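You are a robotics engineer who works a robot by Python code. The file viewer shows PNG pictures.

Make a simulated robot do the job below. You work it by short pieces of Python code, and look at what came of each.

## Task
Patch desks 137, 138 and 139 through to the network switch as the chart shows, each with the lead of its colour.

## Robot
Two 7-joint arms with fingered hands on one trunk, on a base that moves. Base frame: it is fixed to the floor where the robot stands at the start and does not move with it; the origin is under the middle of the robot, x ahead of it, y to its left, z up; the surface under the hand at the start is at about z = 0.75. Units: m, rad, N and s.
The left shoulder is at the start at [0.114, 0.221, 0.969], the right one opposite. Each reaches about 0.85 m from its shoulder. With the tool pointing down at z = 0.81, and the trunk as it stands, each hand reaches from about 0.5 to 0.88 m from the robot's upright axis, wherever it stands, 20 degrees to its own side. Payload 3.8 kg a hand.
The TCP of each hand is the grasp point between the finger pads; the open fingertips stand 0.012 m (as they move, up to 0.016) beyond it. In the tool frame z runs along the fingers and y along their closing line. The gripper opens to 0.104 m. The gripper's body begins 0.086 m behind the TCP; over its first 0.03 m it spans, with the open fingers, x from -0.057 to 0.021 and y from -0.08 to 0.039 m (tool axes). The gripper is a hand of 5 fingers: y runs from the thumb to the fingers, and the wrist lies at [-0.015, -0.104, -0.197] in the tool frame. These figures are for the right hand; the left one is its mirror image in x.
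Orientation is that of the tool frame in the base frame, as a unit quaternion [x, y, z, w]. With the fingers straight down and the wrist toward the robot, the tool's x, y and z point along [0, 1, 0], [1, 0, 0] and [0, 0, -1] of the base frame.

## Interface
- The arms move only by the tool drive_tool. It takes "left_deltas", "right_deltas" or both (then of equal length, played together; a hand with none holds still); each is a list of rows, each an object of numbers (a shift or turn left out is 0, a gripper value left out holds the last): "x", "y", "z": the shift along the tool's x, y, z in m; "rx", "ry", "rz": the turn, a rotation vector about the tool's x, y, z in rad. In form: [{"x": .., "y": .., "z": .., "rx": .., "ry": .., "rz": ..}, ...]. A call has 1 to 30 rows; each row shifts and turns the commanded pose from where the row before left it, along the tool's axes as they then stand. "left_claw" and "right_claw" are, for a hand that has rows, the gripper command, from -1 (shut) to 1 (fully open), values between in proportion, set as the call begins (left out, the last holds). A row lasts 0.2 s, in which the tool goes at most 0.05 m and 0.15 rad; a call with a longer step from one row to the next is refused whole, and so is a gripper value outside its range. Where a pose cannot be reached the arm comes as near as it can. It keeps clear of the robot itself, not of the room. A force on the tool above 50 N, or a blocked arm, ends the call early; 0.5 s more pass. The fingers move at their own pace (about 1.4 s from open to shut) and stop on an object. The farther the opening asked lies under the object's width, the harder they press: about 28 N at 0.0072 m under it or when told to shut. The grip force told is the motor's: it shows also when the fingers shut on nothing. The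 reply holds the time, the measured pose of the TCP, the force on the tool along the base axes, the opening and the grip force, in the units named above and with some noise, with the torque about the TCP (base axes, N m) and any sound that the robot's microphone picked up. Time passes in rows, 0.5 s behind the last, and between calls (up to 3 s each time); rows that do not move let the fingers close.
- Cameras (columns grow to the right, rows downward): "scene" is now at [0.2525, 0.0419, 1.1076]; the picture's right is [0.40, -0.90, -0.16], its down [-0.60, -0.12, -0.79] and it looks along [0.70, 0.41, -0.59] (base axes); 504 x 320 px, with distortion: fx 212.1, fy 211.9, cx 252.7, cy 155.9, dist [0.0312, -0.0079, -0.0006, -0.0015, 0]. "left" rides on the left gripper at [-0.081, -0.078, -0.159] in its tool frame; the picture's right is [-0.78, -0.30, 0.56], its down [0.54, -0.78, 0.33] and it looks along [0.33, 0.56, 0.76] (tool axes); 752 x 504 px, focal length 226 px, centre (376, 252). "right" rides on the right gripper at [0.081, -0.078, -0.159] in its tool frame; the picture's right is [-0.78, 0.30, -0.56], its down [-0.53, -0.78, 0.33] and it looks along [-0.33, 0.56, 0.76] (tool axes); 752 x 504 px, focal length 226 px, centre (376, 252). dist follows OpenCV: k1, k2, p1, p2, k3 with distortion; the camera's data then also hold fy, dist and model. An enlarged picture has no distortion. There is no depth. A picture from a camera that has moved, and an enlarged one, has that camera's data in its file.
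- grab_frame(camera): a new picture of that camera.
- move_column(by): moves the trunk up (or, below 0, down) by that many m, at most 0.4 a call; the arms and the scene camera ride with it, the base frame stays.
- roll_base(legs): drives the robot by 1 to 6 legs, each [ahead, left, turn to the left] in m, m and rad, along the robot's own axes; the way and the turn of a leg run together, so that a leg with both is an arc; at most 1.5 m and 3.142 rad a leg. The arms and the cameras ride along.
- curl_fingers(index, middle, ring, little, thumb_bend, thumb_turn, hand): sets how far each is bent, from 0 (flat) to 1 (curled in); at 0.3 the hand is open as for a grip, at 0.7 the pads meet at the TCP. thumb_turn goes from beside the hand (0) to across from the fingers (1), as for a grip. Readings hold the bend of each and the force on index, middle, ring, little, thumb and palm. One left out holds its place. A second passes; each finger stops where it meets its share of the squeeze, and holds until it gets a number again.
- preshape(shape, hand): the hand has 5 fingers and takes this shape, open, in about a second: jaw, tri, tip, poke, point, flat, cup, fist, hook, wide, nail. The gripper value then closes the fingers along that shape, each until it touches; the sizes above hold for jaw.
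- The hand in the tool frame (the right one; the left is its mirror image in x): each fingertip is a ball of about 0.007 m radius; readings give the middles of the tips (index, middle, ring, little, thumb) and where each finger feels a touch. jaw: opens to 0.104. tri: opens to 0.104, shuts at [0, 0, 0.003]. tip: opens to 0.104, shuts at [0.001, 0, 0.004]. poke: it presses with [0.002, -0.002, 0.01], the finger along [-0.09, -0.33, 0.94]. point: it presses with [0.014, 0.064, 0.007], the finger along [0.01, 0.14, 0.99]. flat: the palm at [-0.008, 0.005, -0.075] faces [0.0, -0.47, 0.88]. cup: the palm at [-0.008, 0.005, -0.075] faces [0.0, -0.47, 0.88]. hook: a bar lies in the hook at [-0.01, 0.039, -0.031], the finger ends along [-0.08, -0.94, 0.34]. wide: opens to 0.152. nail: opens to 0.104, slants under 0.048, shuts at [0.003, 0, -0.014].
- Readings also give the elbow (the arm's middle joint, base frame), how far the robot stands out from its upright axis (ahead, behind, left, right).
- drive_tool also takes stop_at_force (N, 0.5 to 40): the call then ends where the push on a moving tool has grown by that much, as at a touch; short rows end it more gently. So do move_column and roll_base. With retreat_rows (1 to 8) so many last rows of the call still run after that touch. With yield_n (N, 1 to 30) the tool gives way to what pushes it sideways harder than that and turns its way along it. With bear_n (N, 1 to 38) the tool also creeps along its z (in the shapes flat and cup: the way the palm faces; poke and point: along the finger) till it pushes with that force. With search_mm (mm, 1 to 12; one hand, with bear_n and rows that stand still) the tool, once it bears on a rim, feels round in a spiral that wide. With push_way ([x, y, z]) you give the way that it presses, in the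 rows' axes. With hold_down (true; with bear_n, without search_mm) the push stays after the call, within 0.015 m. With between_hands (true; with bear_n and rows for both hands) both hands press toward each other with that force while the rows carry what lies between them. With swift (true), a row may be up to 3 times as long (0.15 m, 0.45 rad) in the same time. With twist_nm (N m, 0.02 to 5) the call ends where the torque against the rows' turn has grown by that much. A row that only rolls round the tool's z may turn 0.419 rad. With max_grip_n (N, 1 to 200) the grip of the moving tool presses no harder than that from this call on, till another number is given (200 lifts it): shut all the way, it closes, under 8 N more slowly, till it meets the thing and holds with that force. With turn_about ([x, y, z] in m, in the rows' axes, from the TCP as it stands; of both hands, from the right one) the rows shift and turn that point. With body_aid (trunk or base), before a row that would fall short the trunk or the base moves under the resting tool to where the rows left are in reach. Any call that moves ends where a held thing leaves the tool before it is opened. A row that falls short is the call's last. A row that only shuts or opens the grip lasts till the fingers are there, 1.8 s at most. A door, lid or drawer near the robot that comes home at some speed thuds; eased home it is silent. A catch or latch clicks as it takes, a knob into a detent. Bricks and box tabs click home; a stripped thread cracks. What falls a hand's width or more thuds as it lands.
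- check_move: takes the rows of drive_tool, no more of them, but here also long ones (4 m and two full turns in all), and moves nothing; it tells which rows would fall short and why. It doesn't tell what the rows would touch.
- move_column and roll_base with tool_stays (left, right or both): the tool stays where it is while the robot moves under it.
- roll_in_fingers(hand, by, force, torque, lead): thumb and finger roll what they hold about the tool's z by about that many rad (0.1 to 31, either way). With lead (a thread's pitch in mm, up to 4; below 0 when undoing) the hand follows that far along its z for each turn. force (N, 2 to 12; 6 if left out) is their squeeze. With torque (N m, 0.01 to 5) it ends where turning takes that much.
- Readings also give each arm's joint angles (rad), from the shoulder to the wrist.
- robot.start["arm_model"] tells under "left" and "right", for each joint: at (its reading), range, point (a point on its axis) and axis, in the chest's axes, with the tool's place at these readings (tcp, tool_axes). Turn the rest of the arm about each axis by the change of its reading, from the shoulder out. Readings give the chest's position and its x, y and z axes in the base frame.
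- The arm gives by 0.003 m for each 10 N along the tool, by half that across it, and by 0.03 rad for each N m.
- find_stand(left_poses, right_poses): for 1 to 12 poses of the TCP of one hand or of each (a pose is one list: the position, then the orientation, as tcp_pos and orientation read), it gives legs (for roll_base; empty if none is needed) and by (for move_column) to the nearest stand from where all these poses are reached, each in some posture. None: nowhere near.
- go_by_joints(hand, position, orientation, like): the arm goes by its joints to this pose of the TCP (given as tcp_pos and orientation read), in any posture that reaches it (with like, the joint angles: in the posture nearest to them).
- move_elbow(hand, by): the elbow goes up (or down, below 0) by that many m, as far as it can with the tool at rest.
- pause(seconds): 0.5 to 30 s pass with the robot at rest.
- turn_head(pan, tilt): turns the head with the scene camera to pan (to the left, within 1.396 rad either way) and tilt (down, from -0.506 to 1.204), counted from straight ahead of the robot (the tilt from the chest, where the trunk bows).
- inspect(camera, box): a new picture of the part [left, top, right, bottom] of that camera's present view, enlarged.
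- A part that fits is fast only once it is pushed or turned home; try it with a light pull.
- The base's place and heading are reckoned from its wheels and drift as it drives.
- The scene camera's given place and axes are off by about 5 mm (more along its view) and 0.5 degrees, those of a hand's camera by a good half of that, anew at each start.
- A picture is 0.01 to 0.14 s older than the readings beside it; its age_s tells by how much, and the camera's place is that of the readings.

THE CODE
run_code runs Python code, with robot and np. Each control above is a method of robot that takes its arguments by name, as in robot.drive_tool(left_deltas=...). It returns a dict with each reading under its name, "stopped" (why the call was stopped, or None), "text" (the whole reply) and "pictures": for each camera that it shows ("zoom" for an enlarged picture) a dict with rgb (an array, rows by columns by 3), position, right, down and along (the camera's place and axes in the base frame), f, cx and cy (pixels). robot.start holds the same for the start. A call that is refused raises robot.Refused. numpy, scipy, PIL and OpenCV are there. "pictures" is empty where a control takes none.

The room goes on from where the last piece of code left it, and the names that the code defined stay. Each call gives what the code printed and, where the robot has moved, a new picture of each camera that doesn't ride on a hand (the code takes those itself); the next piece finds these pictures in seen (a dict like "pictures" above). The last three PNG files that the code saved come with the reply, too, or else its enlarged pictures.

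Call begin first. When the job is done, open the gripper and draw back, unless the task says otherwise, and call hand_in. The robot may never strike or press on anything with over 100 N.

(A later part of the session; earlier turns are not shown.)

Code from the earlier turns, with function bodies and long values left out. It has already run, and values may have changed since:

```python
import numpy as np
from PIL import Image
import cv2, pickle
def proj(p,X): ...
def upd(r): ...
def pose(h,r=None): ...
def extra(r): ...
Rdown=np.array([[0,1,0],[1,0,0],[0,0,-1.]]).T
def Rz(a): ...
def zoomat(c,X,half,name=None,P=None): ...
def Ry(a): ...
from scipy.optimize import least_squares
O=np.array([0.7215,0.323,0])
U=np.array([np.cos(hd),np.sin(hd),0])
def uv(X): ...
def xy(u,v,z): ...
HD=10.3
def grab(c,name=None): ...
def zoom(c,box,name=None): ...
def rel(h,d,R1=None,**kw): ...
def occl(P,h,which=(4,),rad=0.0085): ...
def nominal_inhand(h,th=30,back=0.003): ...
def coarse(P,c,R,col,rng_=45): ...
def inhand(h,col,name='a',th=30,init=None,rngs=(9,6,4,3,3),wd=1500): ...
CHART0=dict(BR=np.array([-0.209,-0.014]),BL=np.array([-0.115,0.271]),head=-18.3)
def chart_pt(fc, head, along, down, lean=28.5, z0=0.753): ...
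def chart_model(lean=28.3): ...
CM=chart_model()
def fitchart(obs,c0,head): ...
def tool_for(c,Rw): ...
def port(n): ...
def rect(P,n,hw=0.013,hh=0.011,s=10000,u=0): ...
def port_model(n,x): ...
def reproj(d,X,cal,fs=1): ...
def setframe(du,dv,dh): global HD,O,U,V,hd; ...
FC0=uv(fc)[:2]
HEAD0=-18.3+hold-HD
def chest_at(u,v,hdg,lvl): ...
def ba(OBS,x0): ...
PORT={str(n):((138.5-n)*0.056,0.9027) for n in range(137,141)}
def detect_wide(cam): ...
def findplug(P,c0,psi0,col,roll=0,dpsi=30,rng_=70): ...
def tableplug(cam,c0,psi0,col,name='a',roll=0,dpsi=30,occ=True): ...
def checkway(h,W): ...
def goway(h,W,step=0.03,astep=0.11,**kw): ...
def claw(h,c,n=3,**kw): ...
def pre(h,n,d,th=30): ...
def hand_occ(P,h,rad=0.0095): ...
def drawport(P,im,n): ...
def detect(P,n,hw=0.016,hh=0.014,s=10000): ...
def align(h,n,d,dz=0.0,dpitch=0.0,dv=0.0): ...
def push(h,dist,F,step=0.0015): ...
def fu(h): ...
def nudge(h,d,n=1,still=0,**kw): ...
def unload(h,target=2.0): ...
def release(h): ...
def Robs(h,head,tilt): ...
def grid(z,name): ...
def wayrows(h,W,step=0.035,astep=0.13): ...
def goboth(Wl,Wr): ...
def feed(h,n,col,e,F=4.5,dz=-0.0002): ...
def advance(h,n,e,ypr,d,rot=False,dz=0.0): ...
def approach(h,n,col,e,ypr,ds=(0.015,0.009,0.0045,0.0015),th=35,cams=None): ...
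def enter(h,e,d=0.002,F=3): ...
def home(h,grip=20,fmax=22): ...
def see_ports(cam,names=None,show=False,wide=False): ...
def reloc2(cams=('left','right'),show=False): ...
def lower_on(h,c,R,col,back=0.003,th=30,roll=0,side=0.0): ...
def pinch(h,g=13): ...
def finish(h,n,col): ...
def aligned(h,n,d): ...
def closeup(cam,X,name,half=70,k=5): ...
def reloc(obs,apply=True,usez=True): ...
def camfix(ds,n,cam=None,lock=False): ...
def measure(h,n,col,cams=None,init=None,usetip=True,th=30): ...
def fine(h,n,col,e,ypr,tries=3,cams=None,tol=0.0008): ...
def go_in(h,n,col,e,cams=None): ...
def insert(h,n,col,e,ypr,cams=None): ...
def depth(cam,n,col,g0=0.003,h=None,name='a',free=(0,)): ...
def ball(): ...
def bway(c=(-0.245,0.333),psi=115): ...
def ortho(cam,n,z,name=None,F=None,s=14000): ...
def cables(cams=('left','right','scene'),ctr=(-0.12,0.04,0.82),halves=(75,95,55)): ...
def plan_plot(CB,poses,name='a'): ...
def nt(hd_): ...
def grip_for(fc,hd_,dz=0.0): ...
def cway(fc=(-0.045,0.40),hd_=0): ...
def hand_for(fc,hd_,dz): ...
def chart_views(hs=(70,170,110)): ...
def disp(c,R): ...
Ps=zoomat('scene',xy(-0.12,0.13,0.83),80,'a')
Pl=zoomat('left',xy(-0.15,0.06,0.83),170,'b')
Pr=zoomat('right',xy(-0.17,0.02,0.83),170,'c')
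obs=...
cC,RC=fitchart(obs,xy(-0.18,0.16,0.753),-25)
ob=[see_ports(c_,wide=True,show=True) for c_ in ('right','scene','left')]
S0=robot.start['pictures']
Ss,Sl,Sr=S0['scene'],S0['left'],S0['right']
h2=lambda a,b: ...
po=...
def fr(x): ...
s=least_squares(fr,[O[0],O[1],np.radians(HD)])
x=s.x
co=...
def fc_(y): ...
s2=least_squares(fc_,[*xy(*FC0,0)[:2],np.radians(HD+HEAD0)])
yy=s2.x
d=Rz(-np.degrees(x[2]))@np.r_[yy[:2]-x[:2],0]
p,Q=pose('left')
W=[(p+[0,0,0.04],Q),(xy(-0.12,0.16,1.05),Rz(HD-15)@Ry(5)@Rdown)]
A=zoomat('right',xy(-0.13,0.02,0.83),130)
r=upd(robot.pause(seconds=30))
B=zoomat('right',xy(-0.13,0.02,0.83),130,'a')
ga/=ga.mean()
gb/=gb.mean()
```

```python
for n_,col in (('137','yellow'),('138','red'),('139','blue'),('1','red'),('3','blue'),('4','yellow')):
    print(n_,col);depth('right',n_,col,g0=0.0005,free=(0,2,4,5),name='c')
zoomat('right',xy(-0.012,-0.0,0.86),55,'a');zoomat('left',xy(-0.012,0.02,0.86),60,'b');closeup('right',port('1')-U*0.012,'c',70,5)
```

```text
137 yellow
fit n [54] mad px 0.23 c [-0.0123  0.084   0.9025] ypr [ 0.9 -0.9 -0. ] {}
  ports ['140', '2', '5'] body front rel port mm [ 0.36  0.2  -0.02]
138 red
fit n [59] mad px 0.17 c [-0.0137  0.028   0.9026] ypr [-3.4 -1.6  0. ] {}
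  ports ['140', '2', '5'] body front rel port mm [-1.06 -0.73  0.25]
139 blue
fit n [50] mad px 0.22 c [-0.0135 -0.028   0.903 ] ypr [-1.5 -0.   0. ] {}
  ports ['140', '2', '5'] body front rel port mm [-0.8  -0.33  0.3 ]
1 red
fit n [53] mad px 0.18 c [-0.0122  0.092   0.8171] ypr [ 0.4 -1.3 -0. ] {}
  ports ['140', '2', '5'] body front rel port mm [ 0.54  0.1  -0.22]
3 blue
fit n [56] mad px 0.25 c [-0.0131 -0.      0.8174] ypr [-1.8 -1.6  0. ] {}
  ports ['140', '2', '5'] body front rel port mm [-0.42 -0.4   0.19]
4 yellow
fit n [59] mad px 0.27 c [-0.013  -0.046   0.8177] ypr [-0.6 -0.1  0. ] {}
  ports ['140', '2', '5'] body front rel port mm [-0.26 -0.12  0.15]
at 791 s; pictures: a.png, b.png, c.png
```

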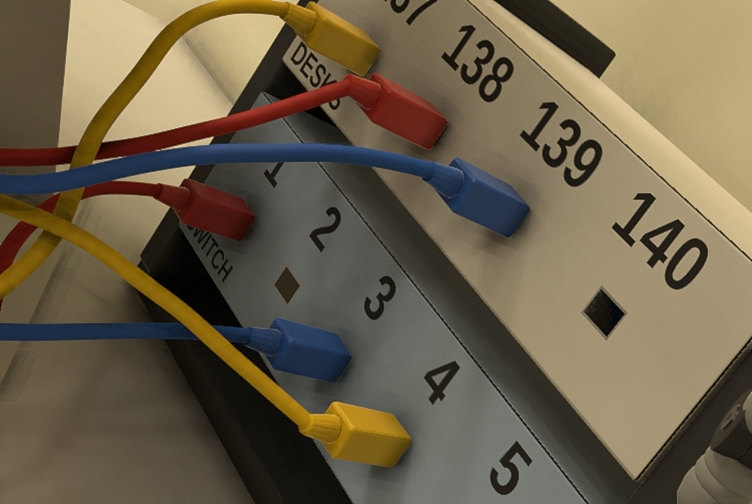

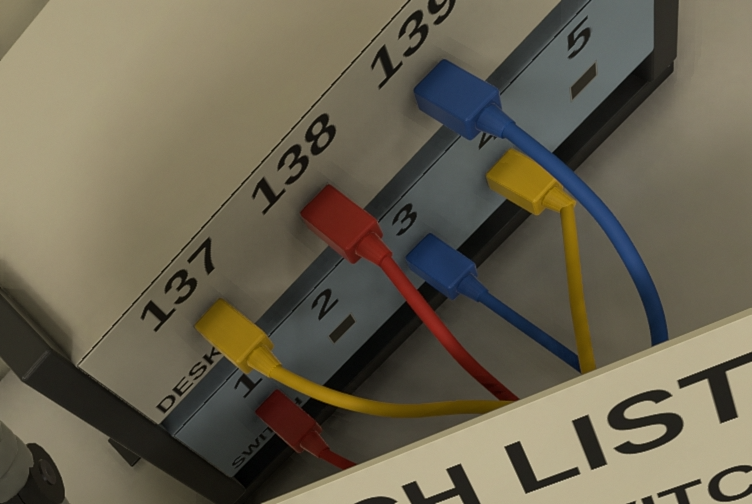

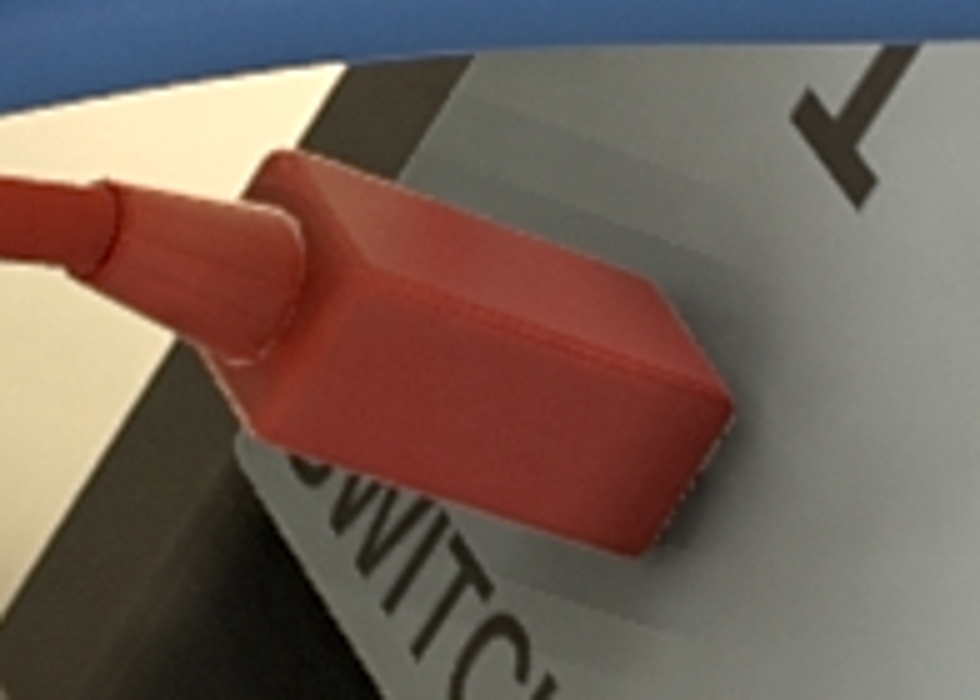

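```python
Wl=[(xy(-0.14,0.28,1.08),Rz(HD-10)@Ry(-5)@Rdown),(xy(-0.15,0.42,1.08),Rz(HD)@Ry(-10)@Rdown)]
Wr=[(xy(-0.10,-0.24,0.98),Robs('right',35,30)),(xy(-0.14,-0.26,1.06),Rz(HD+5)@Ry(-15)@Rdown)]
if checkway('left',Wl): goway('left',Wl)
if checkway('right',Wr): goway('right',Wr)
for h_ in ('left','right'): upd(robot.preshape(shape='jaw',hand=h_));claw(h_,1,5)
r=upd(robot.roll_base(legs=[[-0.2,0,0]]));extra(r)
r=upd(robot.pause(seconds=2));extra(r)
for h_ in ('left','right'): print(h_,uv(pose(h_)[0]),r[h_+'_width'],r[h_+'_finger forces'])
zoomat('scene',xy(-0.08,0.06,0.85),55,'a');zoomat('right',xy(-0.06,0.02,0.85),80,'b')
```

```text
6 every row is in reach
left t 793.4 at [-0.1503  0.42    1.0812] err mm [-0.3 -0.   1.2] deg 0.15 F [-0.4, 1.0, -0.4] g 0.1 q [1.429, 1.538, -0.922, 2.417, 1.216, -1.302, 0.913]
5 every row is in reach
right t 796.0 at [-0.1396 -0.2593  1.0614] err mm [0.2 0.8 1.4] deg 0.3 F [0.1, -0.9, -0.6] g 0.0 q [0.147, 0.85, 0.66, 2.19, 1.08, -1.539, 0.051]
left [-0.3472  0.4218  1.0798] 0.0971 [0.0, 0.0, 0.1, 0.0, 0.0, 0.1]
right [-0.3371 -0.2579  1.0619] 0.103 [0.0, 0.0, 0.0, 0.0, 0.0, 0.0]
at 805 s; pictures: scene, a.png, b.png
```

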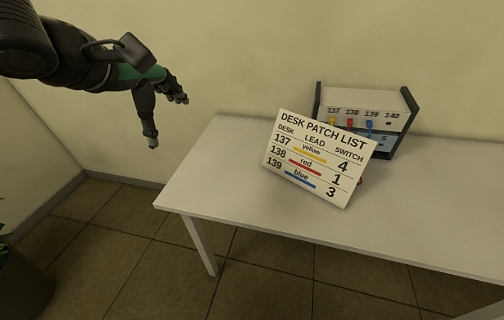

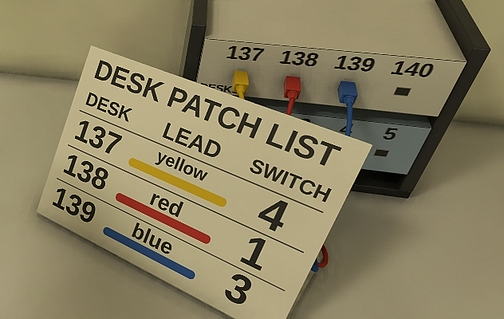

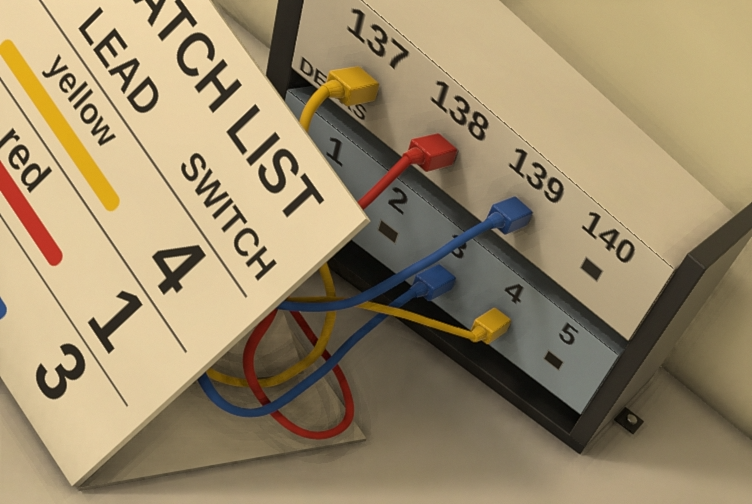

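Request:
hand_in()

```text
Handed in.
```

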